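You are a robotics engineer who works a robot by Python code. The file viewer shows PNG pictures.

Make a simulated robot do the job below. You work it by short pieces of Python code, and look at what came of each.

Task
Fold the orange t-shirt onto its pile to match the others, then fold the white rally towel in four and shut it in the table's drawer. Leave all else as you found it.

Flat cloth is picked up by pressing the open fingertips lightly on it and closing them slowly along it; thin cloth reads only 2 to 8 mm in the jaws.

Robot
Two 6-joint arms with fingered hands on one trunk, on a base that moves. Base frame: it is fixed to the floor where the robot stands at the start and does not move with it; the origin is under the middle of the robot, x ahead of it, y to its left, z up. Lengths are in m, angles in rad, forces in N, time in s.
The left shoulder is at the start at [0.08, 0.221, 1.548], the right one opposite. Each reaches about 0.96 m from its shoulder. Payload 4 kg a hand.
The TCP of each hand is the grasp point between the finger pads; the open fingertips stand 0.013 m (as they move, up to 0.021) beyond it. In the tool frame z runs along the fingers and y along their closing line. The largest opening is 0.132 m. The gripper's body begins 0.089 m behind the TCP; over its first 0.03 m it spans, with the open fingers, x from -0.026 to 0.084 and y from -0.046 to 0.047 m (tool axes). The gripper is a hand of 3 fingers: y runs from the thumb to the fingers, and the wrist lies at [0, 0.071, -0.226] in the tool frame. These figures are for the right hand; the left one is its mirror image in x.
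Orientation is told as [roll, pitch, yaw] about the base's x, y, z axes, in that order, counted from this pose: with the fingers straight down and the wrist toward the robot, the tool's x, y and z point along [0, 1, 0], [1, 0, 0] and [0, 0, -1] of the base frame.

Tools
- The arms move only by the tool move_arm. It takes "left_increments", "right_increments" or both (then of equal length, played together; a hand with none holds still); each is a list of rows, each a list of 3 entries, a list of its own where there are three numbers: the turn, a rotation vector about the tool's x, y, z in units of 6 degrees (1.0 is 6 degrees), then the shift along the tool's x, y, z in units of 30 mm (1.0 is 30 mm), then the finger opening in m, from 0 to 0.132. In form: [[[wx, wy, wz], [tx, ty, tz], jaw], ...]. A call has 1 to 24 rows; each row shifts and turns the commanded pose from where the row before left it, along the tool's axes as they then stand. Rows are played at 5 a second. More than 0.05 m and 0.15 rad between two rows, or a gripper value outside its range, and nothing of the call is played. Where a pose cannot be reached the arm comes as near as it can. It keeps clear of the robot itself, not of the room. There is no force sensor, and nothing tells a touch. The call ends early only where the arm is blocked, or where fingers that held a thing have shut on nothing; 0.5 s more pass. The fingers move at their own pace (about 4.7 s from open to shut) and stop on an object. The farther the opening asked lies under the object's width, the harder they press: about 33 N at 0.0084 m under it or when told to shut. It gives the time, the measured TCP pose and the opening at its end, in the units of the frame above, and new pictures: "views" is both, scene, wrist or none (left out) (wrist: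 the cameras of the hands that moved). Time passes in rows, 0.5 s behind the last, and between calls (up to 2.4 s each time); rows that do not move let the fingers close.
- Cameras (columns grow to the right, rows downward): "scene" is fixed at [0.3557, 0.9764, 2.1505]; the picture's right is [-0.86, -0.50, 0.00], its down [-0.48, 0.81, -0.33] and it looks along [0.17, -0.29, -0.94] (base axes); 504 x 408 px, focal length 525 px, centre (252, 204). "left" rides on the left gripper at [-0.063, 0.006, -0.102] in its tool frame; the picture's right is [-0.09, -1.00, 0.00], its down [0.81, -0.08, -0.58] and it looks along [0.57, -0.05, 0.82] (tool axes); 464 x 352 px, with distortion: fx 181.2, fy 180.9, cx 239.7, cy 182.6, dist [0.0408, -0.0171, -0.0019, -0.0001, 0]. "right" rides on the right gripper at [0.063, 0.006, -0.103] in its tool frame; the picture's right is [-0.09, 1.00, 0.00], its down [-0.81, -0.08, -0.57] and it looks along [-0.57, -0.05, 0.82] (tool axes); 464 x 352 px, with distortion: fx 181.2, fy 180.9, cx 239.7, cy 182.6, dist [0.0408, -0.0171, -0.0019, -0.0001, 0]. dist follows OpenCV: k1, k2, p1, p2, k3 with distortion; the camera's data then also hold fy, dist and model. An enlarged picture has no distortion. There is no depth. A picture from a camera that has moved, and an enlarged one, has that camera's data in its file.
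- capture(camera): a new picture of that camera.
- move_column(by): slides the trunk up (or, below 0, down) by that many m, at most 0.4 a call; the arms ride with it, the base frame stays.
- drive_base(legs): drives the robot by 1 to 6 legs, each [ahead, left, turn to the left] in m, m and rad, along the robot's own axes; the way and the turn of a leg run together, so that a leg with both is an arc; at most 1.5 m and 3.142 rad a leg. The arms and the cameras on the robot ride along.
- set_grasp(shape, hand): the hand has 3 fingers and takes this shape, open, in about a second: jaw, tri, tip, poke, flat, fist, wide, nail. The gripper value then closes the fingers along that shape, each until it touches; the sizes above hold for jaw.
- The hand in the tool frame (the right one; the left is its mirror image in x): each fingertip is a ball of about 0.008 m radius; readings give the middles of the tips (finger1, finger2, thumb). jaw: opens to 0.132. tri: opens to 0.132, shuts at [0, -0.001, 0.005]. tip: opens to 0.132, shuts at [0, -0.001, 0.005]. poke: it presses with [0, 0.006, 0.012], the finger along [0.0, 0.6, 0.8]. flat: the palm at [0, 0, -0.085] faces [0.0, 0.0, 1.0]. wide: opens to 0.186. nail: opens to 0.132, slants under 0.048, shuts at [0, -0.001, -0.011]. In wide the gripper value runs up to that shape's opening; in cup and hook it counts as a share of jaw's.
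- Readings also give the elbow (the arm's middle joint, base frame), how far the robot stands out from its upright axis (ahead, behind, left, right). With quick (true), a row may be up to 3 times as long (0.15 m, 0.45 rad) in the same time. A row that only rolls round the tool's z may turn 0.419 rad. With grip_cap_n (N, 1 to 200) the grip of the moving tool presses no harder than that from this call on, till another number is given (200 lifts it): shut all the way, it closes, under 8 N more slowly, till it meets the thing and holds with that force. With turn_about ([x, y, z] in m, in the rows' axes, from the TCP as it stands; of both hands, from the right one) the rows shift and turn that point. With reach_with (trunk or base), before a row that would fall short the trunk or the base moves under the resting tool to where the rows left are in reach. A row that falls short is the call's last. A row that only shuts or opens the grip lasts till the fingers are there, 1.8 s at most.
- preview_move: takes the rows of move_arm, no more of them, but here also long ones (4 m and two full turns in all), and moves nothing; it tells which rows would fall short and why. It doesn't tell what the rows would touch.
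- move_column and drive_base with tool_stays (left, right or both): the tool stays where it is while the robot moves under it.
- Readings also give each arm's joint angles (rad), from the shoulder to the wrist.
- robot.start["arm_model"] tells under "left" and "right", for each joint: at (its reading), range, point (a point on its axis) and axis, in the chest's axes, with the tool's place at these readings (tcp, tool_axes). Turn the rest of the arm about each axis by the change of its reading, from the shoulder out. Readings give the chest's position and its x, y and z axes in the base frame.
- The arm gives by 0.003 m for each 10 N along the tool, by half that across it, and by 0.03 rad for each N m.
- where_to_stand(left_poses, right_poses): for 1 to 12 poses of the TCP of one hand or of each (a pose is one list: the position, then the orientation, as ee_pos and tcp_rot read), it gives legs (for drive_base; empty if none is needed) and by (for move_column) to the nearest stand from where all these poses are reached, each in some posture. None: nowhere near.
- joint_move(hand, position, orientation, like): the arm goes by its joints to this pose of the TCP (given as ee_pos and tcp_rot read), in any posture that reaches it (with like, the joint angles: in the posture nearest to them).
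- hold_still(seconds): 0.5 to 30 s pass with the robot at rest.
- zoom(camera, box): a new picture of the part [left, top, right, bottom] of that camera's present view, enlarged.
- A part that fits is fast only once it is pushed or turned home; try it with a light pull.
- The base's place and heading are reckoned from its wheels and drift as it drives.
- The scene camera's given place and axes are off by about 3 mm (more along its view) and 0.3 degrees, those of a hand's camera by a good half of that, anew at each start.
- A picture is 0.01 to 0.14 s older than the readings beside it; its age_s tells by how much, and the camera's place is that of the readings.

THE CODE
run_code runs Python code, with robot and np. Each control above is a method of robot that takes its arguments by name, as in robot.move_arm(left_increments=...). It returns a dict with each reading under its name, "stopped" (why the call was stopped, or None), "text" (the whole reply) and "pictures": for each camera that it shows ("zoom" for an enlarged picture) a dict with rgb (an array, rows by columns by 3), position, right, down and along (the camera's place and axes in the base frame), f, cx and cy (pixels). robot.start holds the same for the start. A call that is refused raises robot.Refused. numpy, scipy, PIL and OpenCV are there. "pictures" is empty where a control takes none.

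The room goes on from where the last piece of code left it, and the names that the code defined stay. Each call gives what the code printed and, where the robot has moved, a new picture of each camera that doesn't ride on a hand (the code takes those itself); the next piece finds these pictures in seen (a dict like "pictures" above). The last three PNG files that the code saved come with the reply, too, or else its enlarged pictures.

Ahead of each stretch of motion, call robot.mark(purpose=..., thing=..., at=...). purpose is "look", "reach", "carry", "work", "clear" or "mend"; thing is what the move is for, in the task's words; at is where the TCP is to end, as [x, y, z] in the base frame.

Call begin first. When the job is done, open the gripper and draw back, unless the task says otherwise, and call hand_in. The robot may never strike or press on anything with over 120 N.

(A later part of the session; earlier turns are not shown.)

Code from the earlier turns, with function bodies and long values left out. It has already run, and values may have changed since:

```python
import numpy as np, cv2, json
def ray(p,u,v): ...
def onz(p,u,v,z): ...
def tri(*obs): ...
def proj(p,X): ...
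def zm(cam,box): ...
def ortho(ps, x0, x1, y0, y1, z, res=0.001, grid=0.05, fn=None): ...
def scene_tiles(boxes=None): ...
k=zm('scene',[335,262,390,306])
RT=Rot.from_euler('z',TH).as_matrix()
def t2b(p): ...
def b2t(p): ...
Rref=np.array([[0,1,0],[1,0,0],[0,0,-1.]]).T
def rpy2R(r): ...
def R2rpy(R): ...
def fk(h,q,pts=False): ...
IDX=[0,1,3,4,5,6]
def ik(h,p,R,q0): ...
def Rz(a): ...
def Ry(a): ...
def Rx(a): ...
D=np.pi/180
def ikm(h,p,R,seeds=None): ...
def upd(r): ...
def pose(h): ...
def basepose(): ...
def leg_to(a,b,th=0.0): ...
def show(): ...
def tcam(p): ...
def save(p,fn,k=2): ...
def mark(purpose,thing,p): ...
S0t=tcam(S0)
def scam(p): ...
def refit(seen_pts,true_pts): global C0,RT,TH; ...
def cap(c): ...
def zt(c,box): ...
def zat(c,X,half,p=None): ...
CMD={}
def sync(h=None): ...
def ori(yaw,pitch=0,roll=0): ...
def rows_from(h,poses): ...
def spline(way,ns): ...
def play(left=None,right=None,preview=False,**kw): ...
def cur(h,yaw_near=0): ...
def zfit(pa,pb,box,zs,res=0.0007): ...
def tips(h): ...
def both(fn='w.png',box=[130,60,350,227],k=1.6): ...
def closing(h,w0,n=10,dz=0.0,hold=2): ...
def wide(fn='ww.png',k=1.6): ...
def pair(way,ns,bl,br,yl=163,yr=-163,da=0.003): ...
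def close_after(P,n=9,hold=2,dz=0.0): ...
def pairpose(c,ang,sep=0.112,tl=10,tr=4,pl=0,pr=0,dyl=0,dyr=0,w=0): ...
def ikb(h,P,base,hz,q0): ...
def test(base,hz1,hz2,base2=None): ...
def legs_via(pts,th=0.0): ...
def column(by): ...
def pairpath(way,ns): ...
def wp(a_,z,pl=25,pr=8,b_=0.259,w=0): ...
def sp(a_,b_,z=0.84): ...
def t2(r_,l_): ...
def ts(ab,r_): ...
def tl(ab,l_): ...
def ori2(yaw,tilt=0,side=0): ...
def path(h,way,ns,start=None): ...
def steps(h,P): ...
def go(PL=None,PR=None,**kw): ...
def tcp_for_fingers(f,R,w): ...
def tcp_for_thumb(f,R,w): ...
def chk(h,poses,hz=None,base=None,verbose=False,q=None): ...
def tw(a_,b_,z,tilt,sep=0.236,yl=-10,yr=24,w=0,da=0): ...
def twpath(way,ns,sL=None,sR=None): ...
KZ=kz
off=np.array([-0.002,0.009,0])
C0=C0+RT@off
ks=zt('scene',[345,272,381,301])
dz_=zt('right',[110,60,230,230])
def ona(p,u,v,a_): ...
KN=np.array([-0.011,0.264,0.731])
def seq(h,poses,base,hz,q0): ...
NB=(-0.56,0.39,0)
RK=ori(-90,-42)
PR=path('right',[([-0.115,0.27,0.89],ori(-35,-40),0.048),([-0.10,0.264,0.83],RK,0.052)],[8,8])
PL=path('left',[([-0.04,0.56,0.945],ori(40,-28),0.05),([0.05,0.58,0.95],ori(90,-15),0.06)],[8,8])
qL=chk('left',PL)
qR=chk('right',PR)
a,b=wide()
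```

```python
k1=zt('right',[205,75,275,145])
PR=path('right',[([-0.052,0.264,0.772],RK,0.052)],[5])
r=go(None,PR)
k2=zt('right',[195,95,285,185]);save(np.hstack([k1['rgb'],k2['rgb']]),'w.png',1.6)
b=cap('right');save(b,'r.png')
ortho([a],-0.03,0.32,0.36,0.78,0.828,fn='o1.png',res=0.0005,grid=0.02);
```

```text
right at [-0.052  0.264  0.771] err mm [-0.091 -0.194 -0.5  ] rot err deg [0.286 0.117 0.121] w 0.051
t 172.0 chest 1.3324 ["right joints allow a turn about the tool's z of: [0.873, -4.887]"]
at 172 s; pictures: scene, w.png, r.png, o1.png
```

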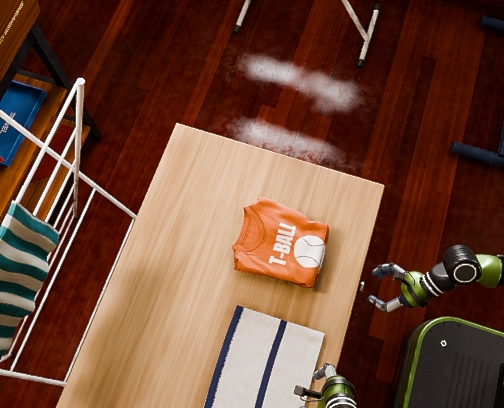

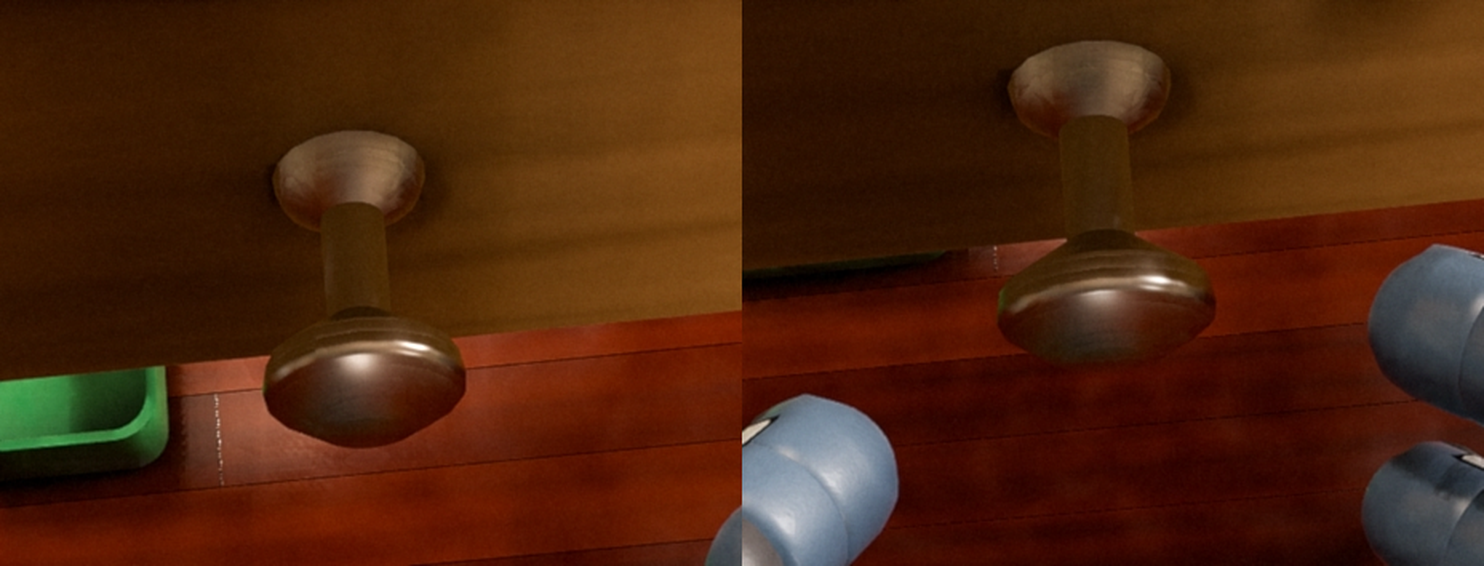

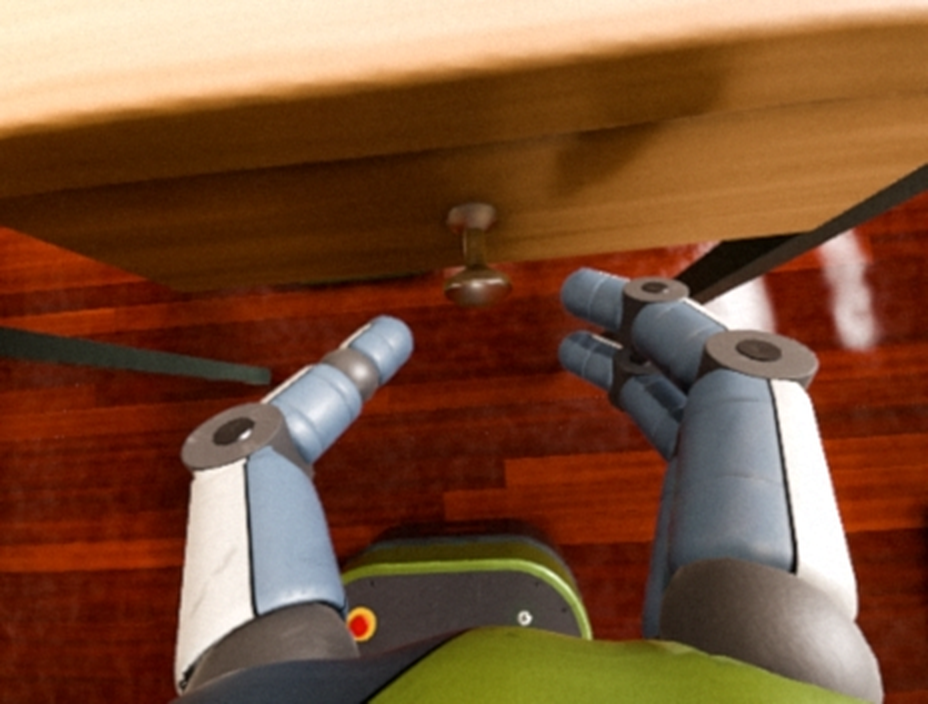

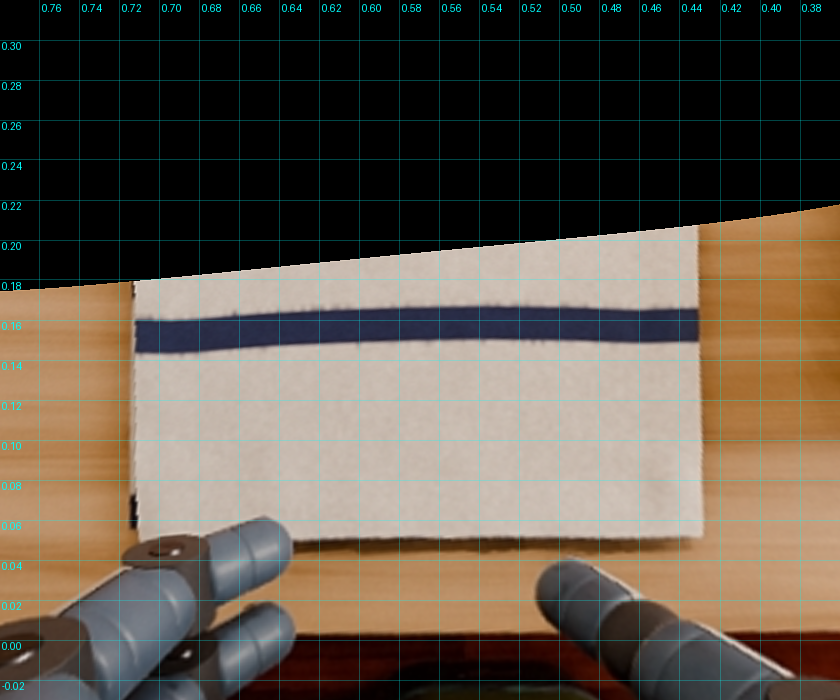

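```python
print('rim',tri((k1,365/1.6,384/1.6),(k2,365/1.6,301/1.6)))
print('flange',tri((k1,349/1.6,180/1.6),(k2,347/1.6,90/1.6)))
for kk,u,v,wpx in ((k1,365,384,202),(k2,365,301,218)):
    o,d=ray(kk,u/1.6,v/1.6)
    o1,d1=ray(kk,(u-wpx/2)/1.6,v/1.6);o2,d2=ray(kk,(u+wpx/2)/1.6,v/1.6);ang=np.arccos(d1@d2)
    P=onz(kk,u/1.6,v/1.6,0.731);print(P,'diam',np.linalg.norm(P-o)*ang)
print(onz(k2,347/1.6,90/1.6,0.731),onz(k1,349/1.6,180/1.6,0.731))
print('front corners',ona(b,180/2,291/2,0.02),ona(b,815/2,232/2,0.02))
```

```text
rim (array([-0.014,  0.266,  0.72 ]), [0.00017208597224116262, 0.0001720859722413098])
flange (array([0.012, 0.265, 0.734]), [0.0001548604068568114, 0.00015486040685689907])
[-0.019  0.265  0.731] diam 0.03102657258177881
[-0.018  0.265  0.731] diam 0.031154039536791425
[0.014 0.266 0.731] [0.014 0.265 0.731]
front corners [0.02  0.471 0.661] [0.02  0.061 0.662]
at 172 s; pictures: none, as the robot has not moved
```

```python
pK=np.array([-0.008,0.2655,0.734])
PR=path('right',[(pK,RK,0.05),(pK,RK,0.02),(pK,RK,0.0),(pK,RK,0.0)],[5,5,4,1])
r=go(None,PR)
print(tips('right'))
save(zt('right',[150,90,330,227]),'a.png',1.6)
if r['right_width']>0.008:
    mark('work','drawer',[-0.27,0.2655,0.734])
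    PR=path('right',[(pK+[-0.012,0,0],RK,0),(pK+[-0.05,0,0],RK,0),(pK+[-0.14,0,0],RK,0),(pK+[-0.15,0,0],RK,0)],[2,3,5,2])
    r=go(None,PR);print(tips('right'))
    sz=zt('scene',[300,190,470,380]);save(sz,'s.png',2)
    save(cap('right'),'r.png')
```

```text
right at [-0.007  0.266  0.735] err mm [1.305 0.574 0.6  ] rot err deg [ 0.172 -0.113 -0.108] w 0.0208
t 176.5 chest 1.3324 ["right joints allow a turn about the tool's z of: [4.014, -6.283]"]
[[ 0.002  0.259  0.742]
 [-0.012  0.25   0.724]
 [-0.006  0.278  0.735]]
right at [-0.155  0.265  0.735] err mm [ 3.398 -0.113  0.7  ] rot err deg [ 0.172 -0.284 -0.109] w 0.02
t 179.3 chest 1.3325 ["right joints allow a turn about the tool's z of: [0.698, -5.236]"]
[[-0.146  0.258  0.742]
 [-0.16   0.249  0.724]
 [-0.154  0.278  0.734]]
at 179 s; pictures: scene, a.png, s.png, r.png
```

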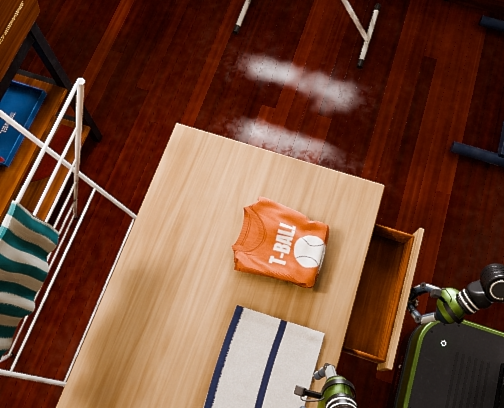

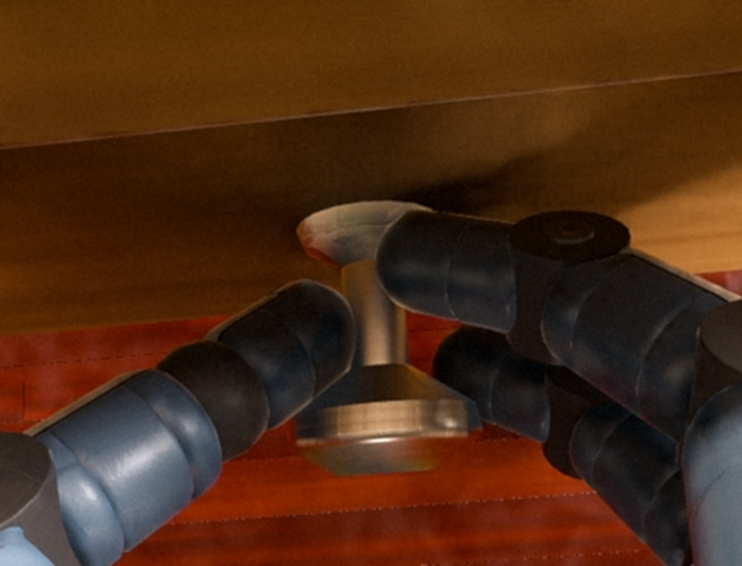

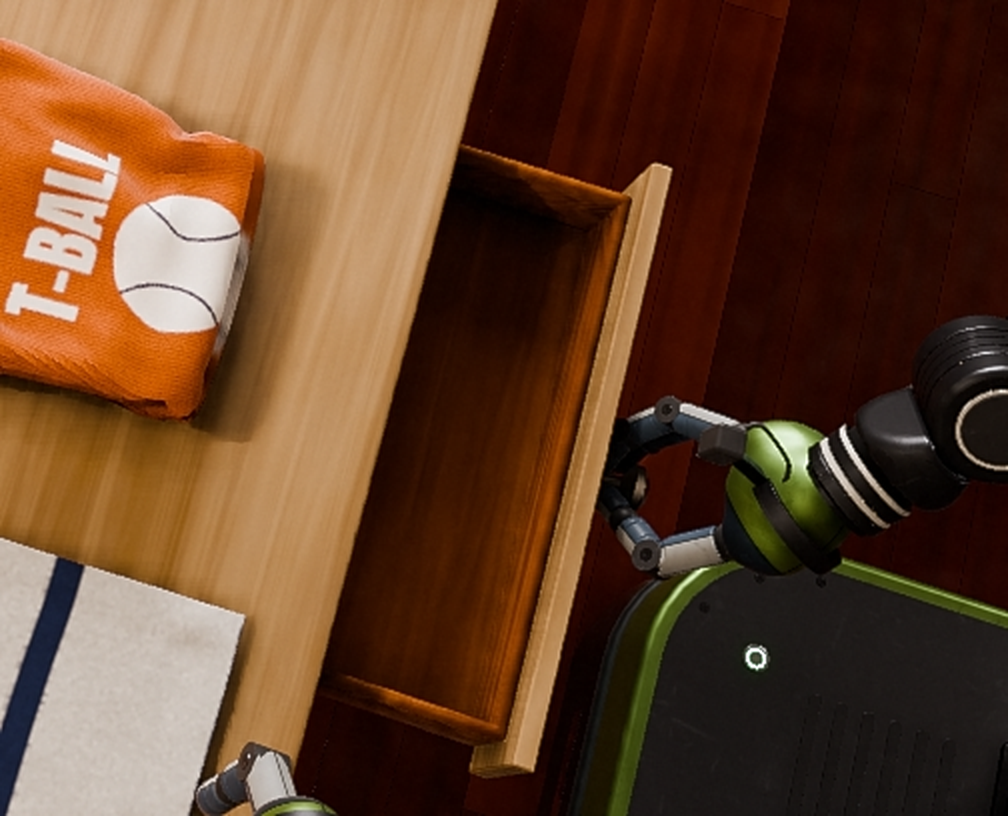

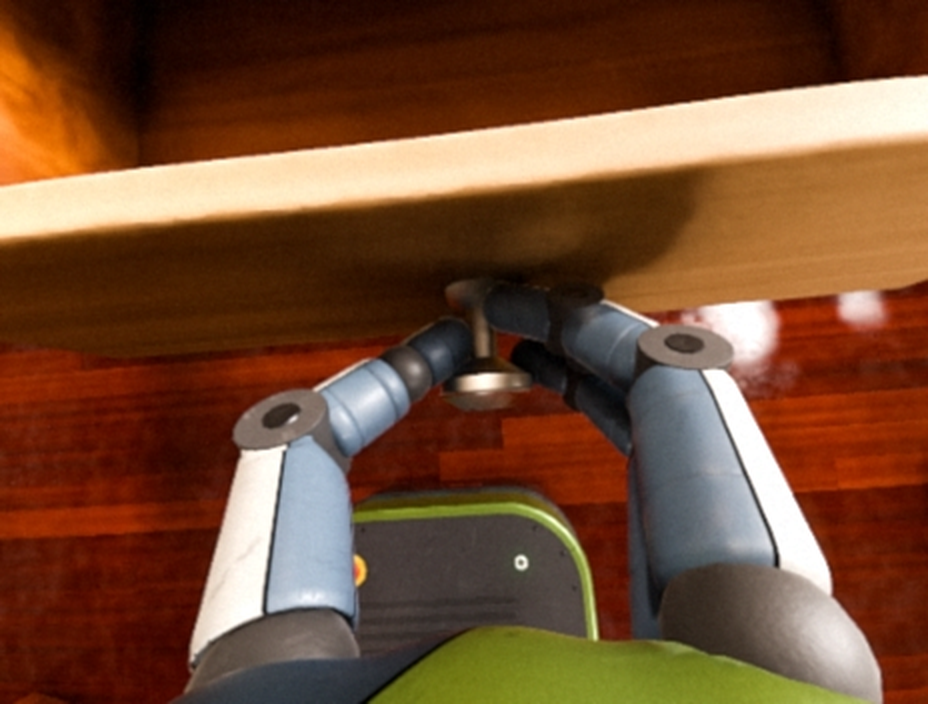

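```python
for d,n in ((0.205,4),(0.23,2),(0.255,2),(0.275,2),(0.295,2),(0.312,2)):
    PR=path('right',[(pK+[-d,0,0],RK,0)],[n])
    r=go(None,PR)
    e=pose('right')[0][0]-CMD['right'][0][0]
    if e>0.0065 or r['stopped'] or r['right_width']<0.012:
        print('end stop?',d,e);break
show()
sz=zt('scene',[300,190,504,400]);save(sz,'s.png',2)
save(cap('right'),'r.png')
```

```text
right at [-0.21   0.265  0.735] err mm [ 3.    -0.361  0.8  ] rot err deg [ 0.172 -0.227 -0.109] w 0.0196
t 180.6 chest 1.3324 ["right joints allow a turn about the tool's z of: [0.524, -5.411]"]
right at [-0.235  0.265  0.735] err mm [ 2.725 -0.433  0.8  ] rot err deg [ 0.172 -0.227 -0.109] w 0.0196
t 181.6 chest 1.3324 ["right joints allow a turn about the tool's z of: [0.524, -5.585]"]
right at [-0.26   0.265  0.735] err mm [ 3.275 -0.492  0.9  ] rot err deg [ 0.172 -0.227 -0.109] w 0.0192
t 182.7 chest 1.3324 ["right joints allow a turn about the tool's z of: [3.142, -6.283]"]
right at [-0.271  0.266  0.736] err mm [11.998  0.901  1.6  ] rot err deg [ 0.17  -0.8   -0.224] w 0.0176
t 183.6 chest 1.3324 ["right joints allow a turn about the tool's z of: [0.175, -5.76]"]
end stop? 0.275 0.011997544595172938
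left [0.051 0.579 0.95 ] [-15.011  -0.115  89.915] w 0.0592 q [ 0.086  0.38   0.     1.826  0.768 -1.901  1.759]
right [-0.271  0.266  0.736] [ 42.8     0.172 -90.223] w 0.0176 q [-0.492 -0.824  0.     2.059  0.857 -0.431  1.14 ]
base [-0.561  0.388  0.003] chest z 1.3324 t 183.6 stopped None
at 184 s; pictures: scene, s.png, r.png
```

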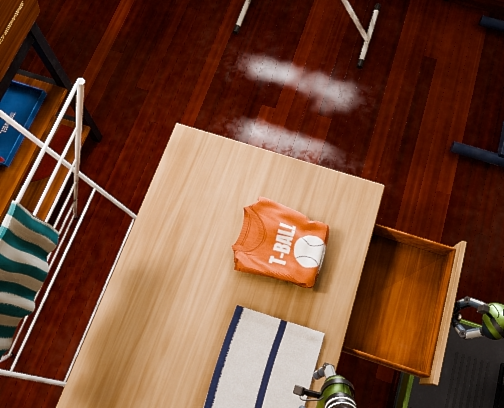

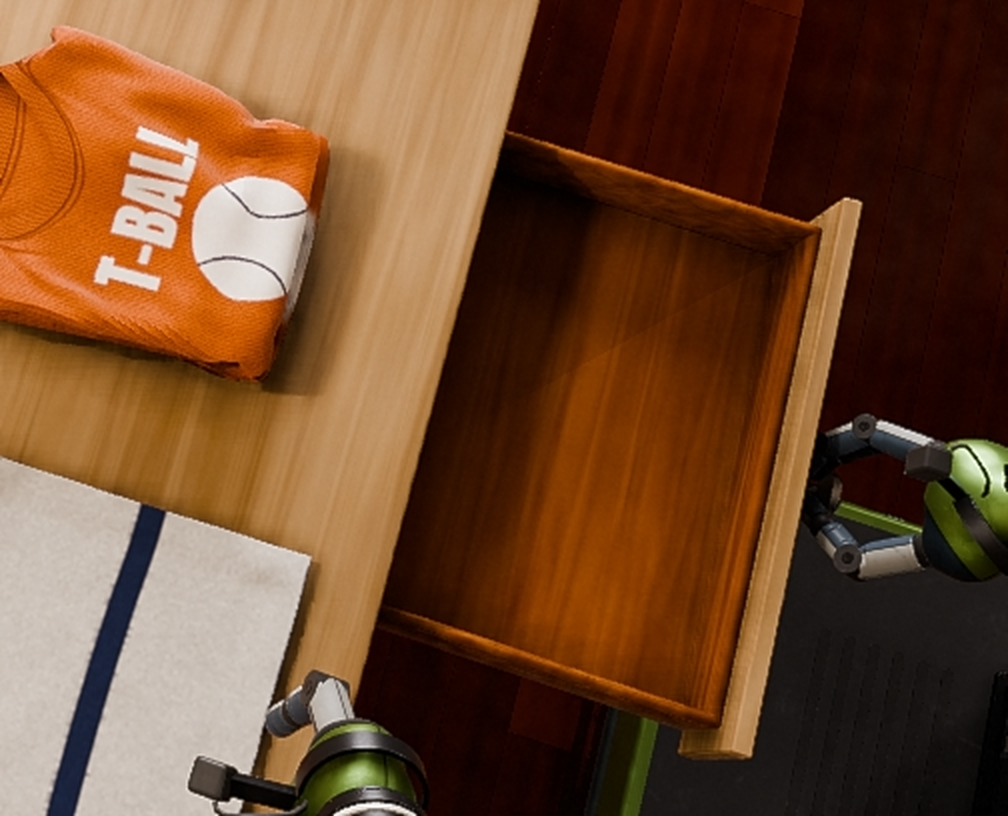

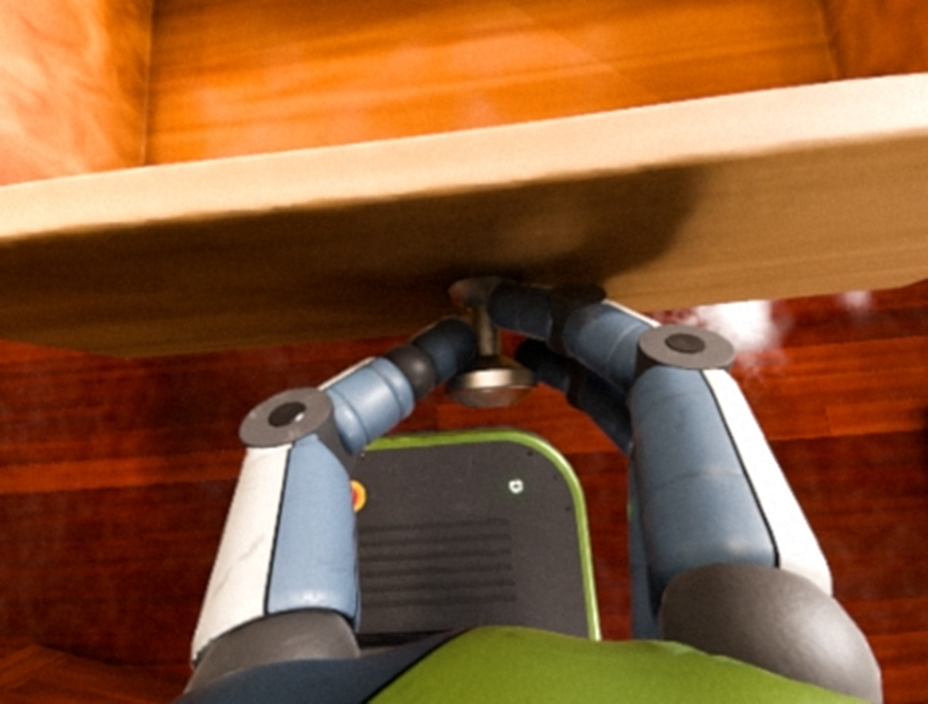

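```python
rb=cap('right')
mark('clear','drawer',[-0.29,0.2655,0.81])
p0=np.array([-0.271,0.2655,0.735])
PR=path('right',[(p0,RK,0.02),(p0+[-0.001,0,0.001],RK,0.046),(p0+[-0.018,0,0.03],RK,0.052),(p0+[-0.018,0.01,0.085],ori(-90,-34),0.058)],[1,5,2,3])
r=go(None,PR)
for z in (0.76,0.77,0.78):print('rim',z,[onz(sz,u/2,v/2,z) for u,v in [(505,133),(812,228),(716,716),(380,607)]])
for z in (0.67,0.68,0.69):print('floor',z,[onz(sz,u/2,v/2,z) for u,v in [(775,257),(690,706)]],[onz(rb,u/2,v/2,z) for u,v in [(147,160),(150,5),(838,78),(820,5)]])
print('front top',[onz(sz,u/2,v/2,0.79) for u,v in [(846,197),(862,203),(752,757),(722,757)]])
```

```text
right at [-0.289  0.275  0.82 ] err mm [ 0.22  -0.341 -0.3  ] rot err deg [ 0.172 -0.205  0.121] w 0.057
t 187.2 chest 1.3324 ["right joints allow a turn about the tool's z of: [0.175, -1.745]"]
rim 0.76 [array([-0.008,  0.094,  0.76 ]), array([-0.23 ,  0.094,  0.76 ]), array([-0.233,  0.436,  0.76 ]), array([-0.009,  0.438,  0.76 ])]
rim 0.77 [array([-0.007,  0.097,  0.77 ]), array([-0.227,  0.098,  0.77 ]), array([-0.23 ,  0.437,  0.77 ]), array([-0.007,  0.439,  0.77 ])]
rim 0.78 [array([-0.006,  0.101,  0.78 ]), array([-0.224,  0.101,  0.78 ]), array([-0.227,  0.438,  0.78 ]), array([-0.006,  0.441,  0.78 ])]
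floor 0.67 [array([-0.234,  0.091,  0.67 ]), array([-0.242,  0.424,  0.67 ])] [array([-0.134,  0.454,  0.67 ]), array([-0.028,  0.459,  0.67 ]), array([-0.134,  0.073,  0.67 ]), array([-0.089,  0.073,  0.67 ])]
floor 0.68 [array([-0.231,  0.095,  0.68 ]), array([-0.239,  0.425,  0.68 ])] [array([-0.143,  0.444,  0.68 ]), array([-0.043,  0.448,  0.68 ]), array([-0.142,  0.083,  0.68 ]), array([-0.1  ,  0.083,  0.68 ])]
floor 0.69 [array([-0.229,  0.098,  0.69 ]), array([-0.236,  0.426,  0.69 ])] [array([-0.152,  0.433,  0.69 ]), array([-0.057,  0.437,  0.69 ]), array([-0.151,  0.094,  0.69 ]), array([-0.111,  0.094,  0.69 ])]
front top [array([-0.239,  0.076,  0.79 ]), array([-0.25 ,  0.077,  0.79 ]), array([-0.251,  0.457,  0.79 ]), array([-0.233,  0.463,  0.79 ])]
at 187 s; pictures: scene
```

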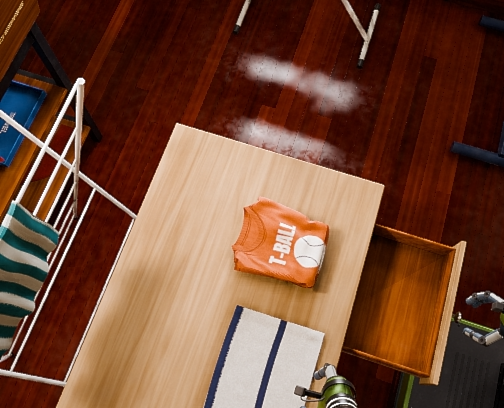

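```python
def pp2(c,ang,sep=0.18,tl=6,tr=4,pl=0,pr=0,dyl=0,dyr=0,w=0):
    "both hands thumb-right at the pick (ang 0), thumb-near at the drawer (ang -90); left hand near/left"
    Z=Rz(ang*D);c=np.array(c,float)
    RL=Z@Rx(pl*D)@Ry(-tl*D)@Rz((90+dyl)*D)@Rref
    RR=Z@Rx(pr*D)@Ry(tr*D)@Rz((90+dyr)*D)@Rref
    return (c+Z@np.array([-sep/2,0,0]),RL,w),(c+Z@np.array([sep/2,0,0]),RR,w)
def segdist(p,a_,b_):
    t=np.clip((p-a_)@(b_-a_)/((b_-a_)@(b_-a_)),0,1);return np.linalg.norm(p-a_-t*(b_-a_))
def test2(seq_):
    qL=np.array([0,.4,0,1.5,0.7,-1.5,1.6]);qR=np.array([-.5,.6,0,1,-.5,-1.3,-.8])
    for nm,(L,R),hz,b_ in seq_:
        qL,eL,mL=ikb('left',L,b_,hz,qL);qR,eR,mR=ikb('right',R,b_,hz,qR)
        PLs=fk('left',qL,True)[2];PRs=fk('right',qR,True)[2]
        print(nm,'L %.3f %.2f'%(eL,mL),qL[IDX].round(2),'R %.3f %.2f'%(eR,mR),qR[IDX].round(2),'clear %.3f'%segdist(PLs[5],PRs[3],PRs[5]))
B1=(-0.385,0.50,0);B2=(-0.56,0.29,0)
test2([('hover',pp2([0.164,0.571,0.88],0,tl=10,tr=1),1.333,B1),('pick',pp2([0.164,0.571,0.838],0,tl=10,tr=1),1.333,B1),
       ('pick',pp2([0.164,0.571,0.838],0,tl=10,tr=1),1.38,B1),
       ('lift',pp2([0.164,0.571,1.0],0,tl=10,tr=1),1.54,B1),
       ('mid',pp2([0.10,0.52,0.99],-45,tl=8,tr=3,pl=10,pr=5),1.54,B1),
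       ('over',pp2([0.0,0.475,0.97],-90,pl=10,pr=10),1.54,B1),
       ('over',pp2([-0.175,0.265,0.97],-90,pl=10,pr=10),1.54,B2),
       ('touch',pp2([-0.165,0.265,0.81],-90,pl=-18,pr=-18),1.54,B2),
       ('end',pp2([-0.03,0.265,0.72],-90,pl=30,pr=30),1.54,B2),
       ('end',pp2([-0.03,0.265,0.72],-90,pl=30,pr=30),1.50,B2),
       ('touch',pp2([-0.165,0.265,0.81],-90,pl=-18,pr=-18),1.50,B2),
       ])
```

```text
hover L 0.000 0.28 [-0.23 -0.    2.11  0.65 -1.73  1.97] R 0.000 0.09 [-0.57  0.97  0.58 -0.6  -1.92 -1.11] clear 0.124
pick L 0.000 0.38 [-0.23 -0.05  2.03  0.64 -1.62  1.89] R 0.002 0.18 [-0.57  1.08  0.21 -0.57 -1.71 -0.96] clear 0.141
pick L 0.000 0.50 [-0.23 -0.08  1.92  0.64 -1.51  1.81] R 0.014 0.18 [-0.57  1.02  0.21 -0.56 -1.61 -0.92] clear 0.146
lift L 0.000 0.49 [-0.23 -0.08  1.92  0.64 -1.52  1.81] R 0.014 0.18 [-0.57  1.02  0.21 -0.56 -1.61 -0.92] clear 0.146
mid L 0.000 0.04 [-0.26 -0.06  1.91  0.56 -1.97  1.18] R 0.051 0.00 [-0.38  1.04  0.03 -0.2  -1.86 -0.42] clear 0.211
over L 0.040 0.00 [-0.4  -0.17  1.91  0.31 -2.01  0.48] R 0.157 0.00 [-0.25  0.86  0.03  0.19 -2.    0.19] clear 0.243
over L 0.040 0.00 [-0.4  -0.17  1.91  0.31 -2.01  0.48] R 0.157 0.00 [-0.25  0.86  0.03  0.19 -2.    0.19] clear 0.242
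touch L 0.000 0.09 [-0.28  0.5   0.44  0.34 -1.92  0.21] R 0.006 0.00 [-0.2   0.69  0.03  0.22 -1.75  0.1 ] clear 0.218
end L 0.004 0.18 [-0.32  0.51  0.21  0.17 -0.87  0.14] R 0.000 0.02 [-0.22  0.58  0.05  0.13 -0.8   0.09] clear 0.221
end L 0.000 0.73 [-0.32  0.29  0.76  0.14 -1.2   0.2 ] R 0.028 0.00 [-0.22  0.64  0.03  0.12 -0.91  0.1 ] clear 0.216
touch L 0.020 0.00 [-0.28  0.55  0.43  0.35 -2.01  0.23] R 0.025 0.00 [-0.2   0.73  0.03  0.23 -1.86  0.11] clear 0.209
at 187 s; pictures: none, as the robot has not moved
```

```python
def test2(seq_):
    qL=np.array([0,.4,0,1.5,0.7,-1.5,1.6]);qR=np.array([-.5,.6,0,1,-.5,-1.3,-.8])
    for nm,(L,R),hz,b_ in seq_:
        for q in (qL,qR):
            if q[3]<0.6:q[1]-=0.3;q[3]=1.0
        qL,eL,mL=ikb('left',L,b_,hz,qL);qR,eR,mR=ikb('right',R,b_,hz,qR)
        PLs=fk('left',qL,True)[2];PRs=fk('right',qR,True)[2]
        print(nm,'L %.3f %.2f'%(eL,mL),qL[IDX].round(2),'R %.3f %.2f'%(eR,mR),qR[IDX].round(2),'clear %.3f'%segdist(PLs[5],PRs[3],PRs[5]))
B1=(-0.365,0.49,0);B2=(-0.53,0.29,0)
for hz1 in (1.333,1.38):
  test2([('hover',pp2([0.164,0.571,0.89],0,tl=13,tr=-8),hz1,B1),('pick',pp2([0.164,0.571,0.838],0,tl=11,tr=-3),hz1,B1)])
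h2=1.55
test2([('lift',pp2([0.164,0.571,1.0],0,tl=11,tr=-3),1.50,B1),
       ('mid',pp2([0.10,0.52,0.985],-45,tl=8,tr=2,pl=20,pr=20),h2,B1),
       ('over',pp2([-0.01,0.465,0.96],-90,pl=28,pr=28),h2,B1),
       ('over',pp2([-0.19,0.265,0.90],-90,pl=18,pr=18),h2,B2),
       ('touch',pp2([-0.20,0.265,0.81],-90,pl=2,pr=2),h2,B2),
       ('half',pp2([-0.12,0.265,0.78],-90,pl=5,pr=5),h2,B2),
       ('end',pp2([-0.03,0.265,0.72],-90,pl=30,pr=30),h2,B2)])
```

```text
hover L 0.000 0.29 [-0.22 -0.08  2.22  0.64 -1.72  1.94] R 0.000 0.00 [-0.63  0.77  0.98 -0.7  -2.01 -1.11] clear 0.118
pick L 0.000 0.39 [-0.21 -0.11  2.1   0.64 -1.62  1.87] R 0.000 0.12 [-0.62  0.85  0.68 -0.61 -1.88 -1.02] clear 0.126
hover L 0.000 0.41 [-0.22 -0.13  2.12  0.63 -1.6   1.85] R 0.000 0.10 [-0.63  0.77  0.84 -0.66 -1.9  -1.01] clear 0.119
pick L 0.000 0.50 [-0.21 -0.14  1.98  0.64 -1.5   1.78] R 0.000 0.22 [-0.62  0.99  0.25 -0.58 -1.65 -0.86] clear 0.144
lift L 0.000 0.40 [-0.21 -0.12  2.08  0.64 -1.61  1.86] R 0.000 0.14 [-0.62  0.85  0.65 -0.61 -1.87 -1.01] clear 0.126
mid L 0.000 0.17 [-0.36 -0.18  1.98  0.38 -1.84  1.17] R 0.013 0.00 [-0.37  0.24  1.49 -0.12 -2.01 -0.48] clear 0.203
over L 0.000 0.16 [-0.51 -0.31  2.01  0.18 -1.85  0.49] R 0.000 0.13 [-0.37 -0.36  2.05  0.13 -1.88  0.36] clear 0.219
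over L 0.000 0.14 [-0.47 -0.24  1.8   0.26 -1.86  0.46] R 0.000 0.11 [-0.34 -0.28  1.83  0.19 -1.9   0.33] clear 0.219
touch L 0.000 0.15 [-0.4  -0.04  1.3   0.33 -1.85  0.35] R 0.000 0.11 [-0.28 -0.07  1.35  0.24 -1.9   0.26] clear 0.219
half L 0.000 0.32 [-0.33  0.2   0.93  0.27 -1.69  0.24] R 0.000 0.28 [-0.23  0.16  0.99  0.19 -1.73  0.18] clear 0.219
end L 0.000 0.36 [-0.34  0.39  0.39  0.17 -0.93  0.17] R 0.000 0.51 [-0.24  0.3   0.55  0.11 -1.01  0.14] clear 0.219
at 187 s; pictures: none, as the robot has not moved
```

```python
mark('reach','white rally towel',[0.253,0.571,0.837])
PR=path('right',[([-0.20,0.275,0.905],ori(-55,-48),0.062)],[7])
PL=path('left',[([0.075,0.655,0.92],ori(90,-15),0.065)],[7])
chk('left',PL);chk('right',PR)
r=go(PL,PR)
B1=(-0.368,0.49,0)
r=upd(robot.drive_base(legs=[leg_to(*B1)],tool_stays='left'));show();print(r['text'].split('\n')[-1])
sync();CMD['left'][2]=0.065;CMD['right'][2]=0.062
a,b=wide()
ortho([a],-0.03,0.32,0.36,0.78,0.828,fn='o1.png',res=0.0005,grid=0.02);
```

```text
left hz None max err 0.0000 min margin 0.12 last q [ 0.23   0.447  0.     1.607  0.782 -1.88   1.563]
right hz None max err 0.0000 min margin 0.04 last q [-0.337 -0.597  0.     2.527  0.407 -1.401  1.097]
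left at [0.074 0.656 0.919] err mm [-0.602  0.941 -0.7  ] rot err deg [-0.    -0.011 -0.2  ] w 0.0642
right at [-0.2    0.275  0.905] err mm [-0.043 -0.166  0.1  ] rot err deg [ 0.317  0.044 -0.188] w 0.061
t 189.2 chest 1.3324 ["left joints allow a turn about the tool's z of: [0.175, -1.396]", "right joints allow a turn about the tool's z of: [1.047, -1.047]"]
left [0.08  0.654 0.919] [-15.126  -0.115  89.8  ] w 0.0642 q [ 0.051 -0.068  0.     2.307  0.761 -1.906  1.805]
right [-0.     0.375  0.905] [ 42.399 -24.809 -65.299] w 0.061 q [-0.332 -0.614  0.     2.536  0.414 -1.389  1.094]
base [-0.363  0.491  0.   ] chest z 1.3324 t 194.2 stopped None
chest axes: [[0.974, 0.2264, -0.0005], [-0.2264, 0.974, -0.0001], [0.0005, 0.0002, 1.0]]
at 194 s; pictures: scene, ww.png, o1.png
```

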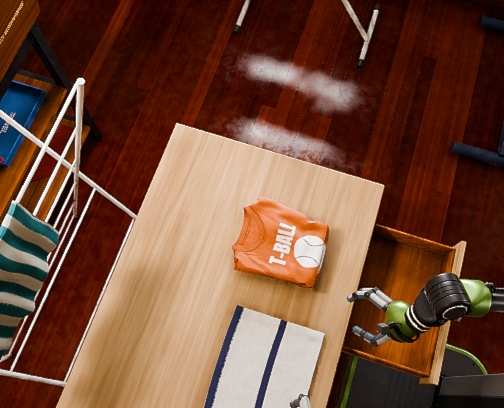

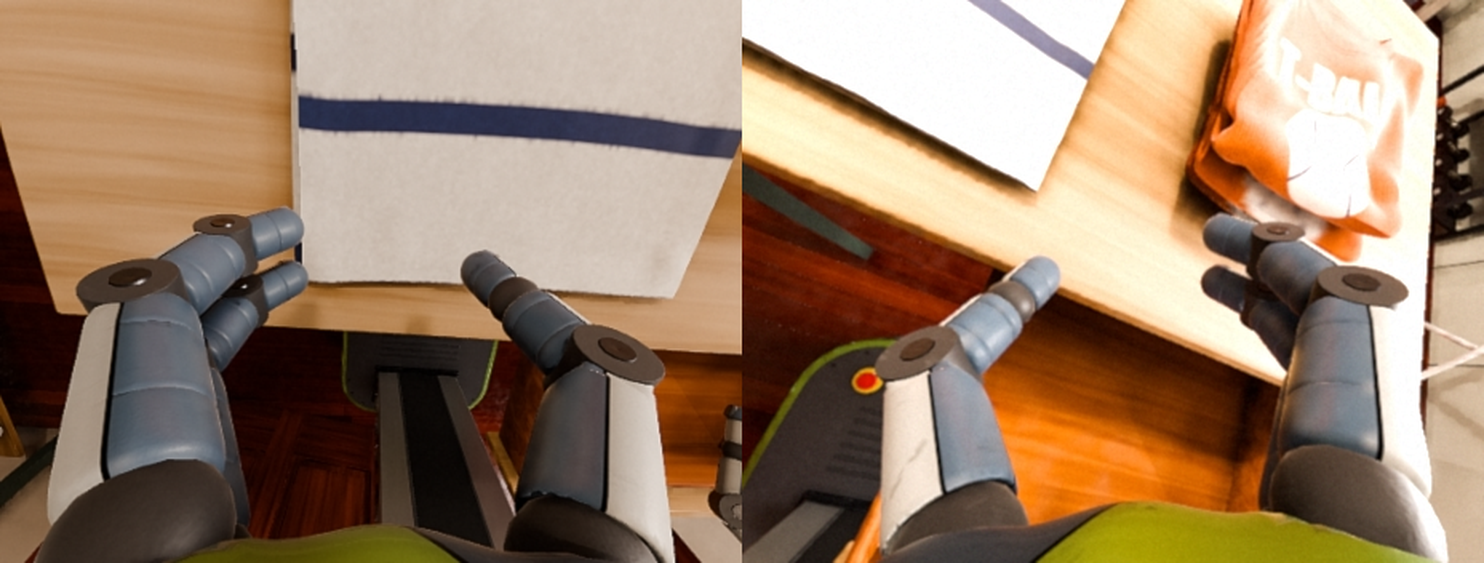

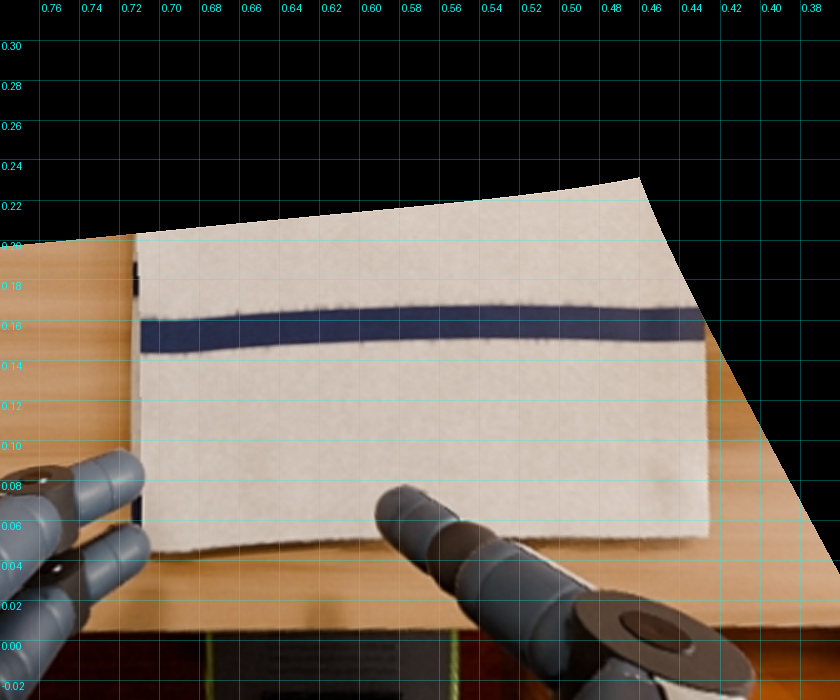

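```python
PR=path('right',[([0.14,0.425,0.945],ori(10,-62),0.065),([0.235,0.51,0.915],ori(68,-32),0.065),([0.256,0.57,0.868],ori(90,-7,2),0.065)],[10,8,6])
PL=path('left',[([0.08,0.65,0.918],ori(90,-15),0.065),([0.082,0.57,0.868],ori(90,-13,2),0.065)],[12,12])
print(steps('right',PR))
chk('left',PL);chk('right',PR)
r=go(PL,PR)
a,b=wide()
ortho([a,b],-0.03,0.32,0.38,0.76,0.828,fn='o1.png',res=0.0005,grid=0.02);
save(zt('scene',[170,260,353,408]),'s.png',2)
print(tips('left'),tips('right'))
```

```text
[0.141 0.018]
left hz None max err 0.0000 min margin 0.10 last q [-0.233 -0.076  0.     2.154  0.599 -1.675  1.908]
right hz None max err 0.0179 min margin 0.00 last q [-0.618  0.768  0.     0.923 -0.642 -1.954 -1.075]
right hand would fall short: row 13, 14, 15, 16, 17, 18, 21 (row 13: joint 5 at its end (1 is at the shoulder); short by 0.011 m and 0.105 rad; another posture of the arm reaches the last pose; with reach_with the robot looks for a place from which the rows are in reach)
left fingertips at the last pose, as now bent (base frame): [[0.273, 0.975, 0.867], [0.251, 0.97, 0.862], [0.28, 0.894, 0.862]]
right fingertips at the last pose, as now bent (base frame): [[0.42, 1.008, 0.863], [0.443, 1.014, 0.866], [0.449, 0.934, 0.863]]
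Traceback (most recent call last):
  File "code80", line 6, in <module>
    r=go(PL,PR)
  File "code48", line 20, in go
    print(pv['text']);raise Exception('not played')
                      ^^^^^^^^^^^^^^^^^^^^^^^^^^^^^
Exception: not played
at 194 s; pictures: scene
```

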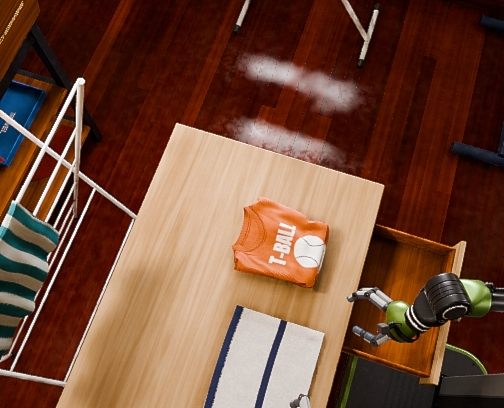

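```python
PR=path('right',[([0.135,0.44,0.93],ori(8,-66),0.065),([0.238,0.525,0.89],ori(75,-41,8),0.065),([0.256,0.57,0.86],ori(90,-7,2),0.065)],[10,9,5])
PL=path('left',[([0.08,0.65,0.916],ori(90,-15),0.065),([0.082,0.57,0.86],ori(90,-13,2),0.065)],[14,10])
print(steps('right',PR))
chk('left',PL);chk('right',PR)
r=go(PL,PR)
a,b=wide()
ortho([a,b],-0.03,0.32,0.38,0.76,0.828,fn='o1.png',res=0.0005,grid=0.02);
save(zt('scene',[170,260,353,408]),'s.png',2)
print(tips('left'),tips('right'))
```

```text
[0.134 0.017]
left hz None max err 0.0000 min margin 0.10 last q [-0.233 -0.085  0.     2.138  0.598 -1.655  1.894]
right hz None max err 0.0000 min margin 0.05 last q [-0.618  0.768  0.     0.9   -0.637 -1.936 -1.06 ]
left at [0.082 0.57  0.86 ] err mm [-0.388  0.48  -0.2  ] rot err deg [-0.109 -0.178  0.081] w 0.0642
right at [0.256 0.571 0.86 ] err mm [-0.188  1.209 -0.1  ] rot err deg [0.12  0.125 0.091] w 0.0636
t 199.8 chest 1.3324 ["left joints allow a turn about the tool's z of: [0.175, -1.047]", "right joints allow a turn about the tool's z of: [0.175, -0.175]"]
[[0.094 0.611 0.859]
 [0.071 0.611 0.853]
 [0.082 0.529 0.854]] [[0.244 0.611 0.855]
 [0.268 0.61  0.858]
 [0.257 0.529 0.855]]
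at 200 s; pictures: scene, ww.png, o1.png, s.png
```

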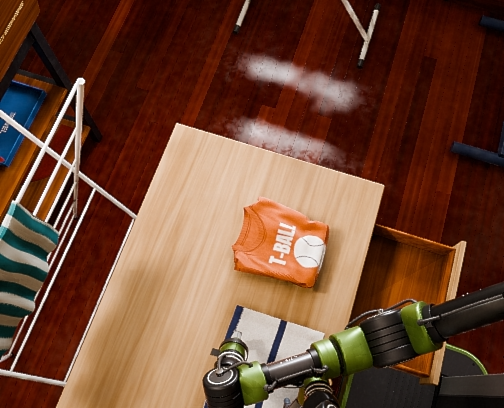

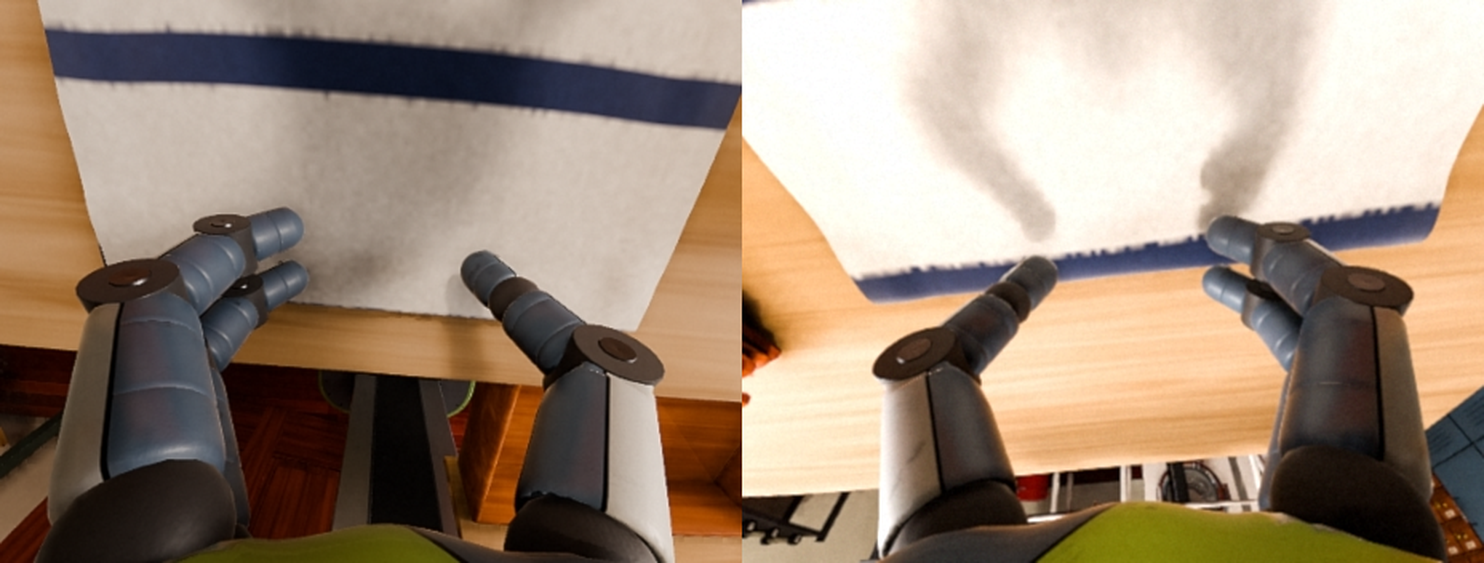

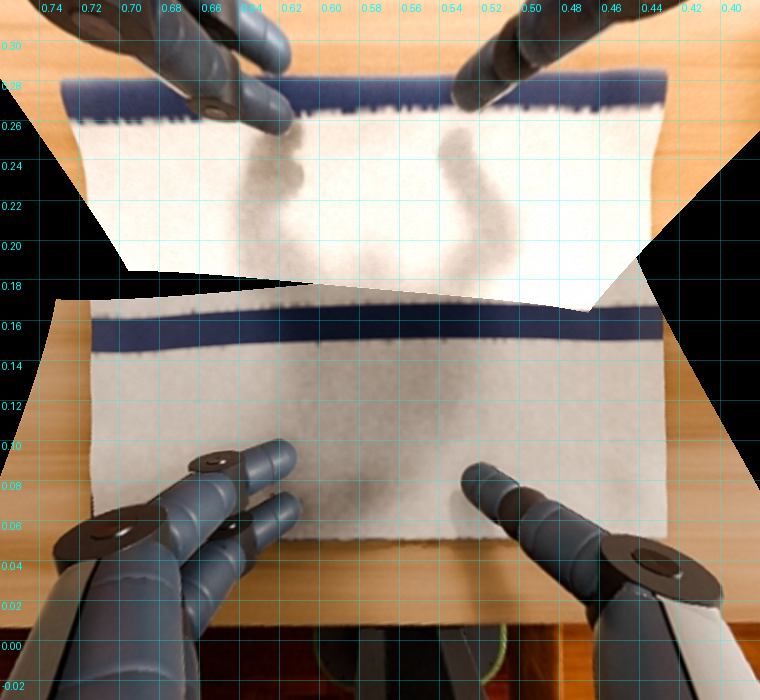

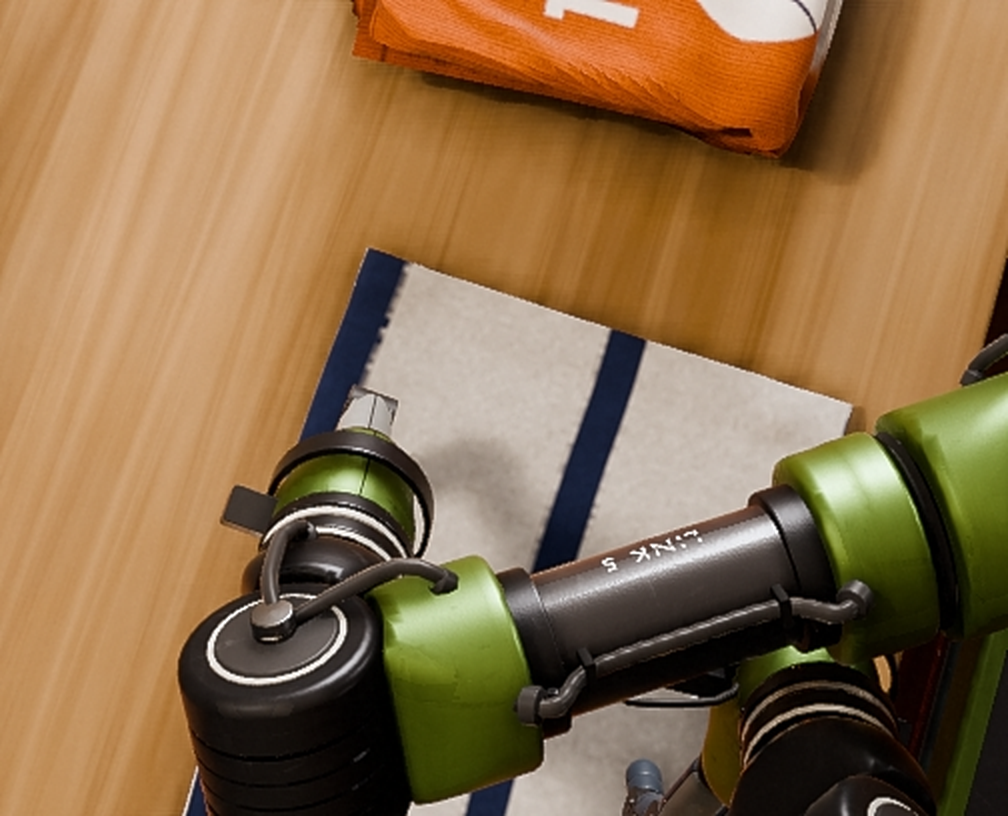

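```python
PL=path('left',[([0.082,0.571,0.8375],ori(90,-12,2),0.065)],[4])
PR=path('right',[([0.253,0.574,0.836],ori(90,-6,2),0.065)],[4])
r=go(close_after(PL,n=13,hold=2,dz=-0.002),close_after(PR,n=13,hold=2,dz=-0.002))
print(tips('left'),tips('right'))
a,b=wide();both();
save(zt('scene',[170,260,353,408]),'s.png',2)
```

```text
left at [0.083 0.572 0.838] err mm [0.65  1.292 2.4  ] rot err deg [0.177 0.025 0.088] w 0.0176
right at [0.253 0.576 0.837] err mm [0.229 2.43  2.9  ] rot err deg [ 0.292 -0.016 -0.028] w 0.0196
t 206.3 chest 1.3325 ["left joints allow a turn about the tool's z of: [0.175, -1.047]", "right joints allow a turn about the tool's z of: [0.524, -0.175]"]
[[0.095 0.582 0.837]
 [0.071 0.585 0.833]
 [0.084 0.564 0.839]] [[0.242 0.59  0.833]
 [0.265 0.589 0.836]
 [0.253 0.567 0.837]]
at 206 s; pictures: scene, ww.png, w.png, s.png
```

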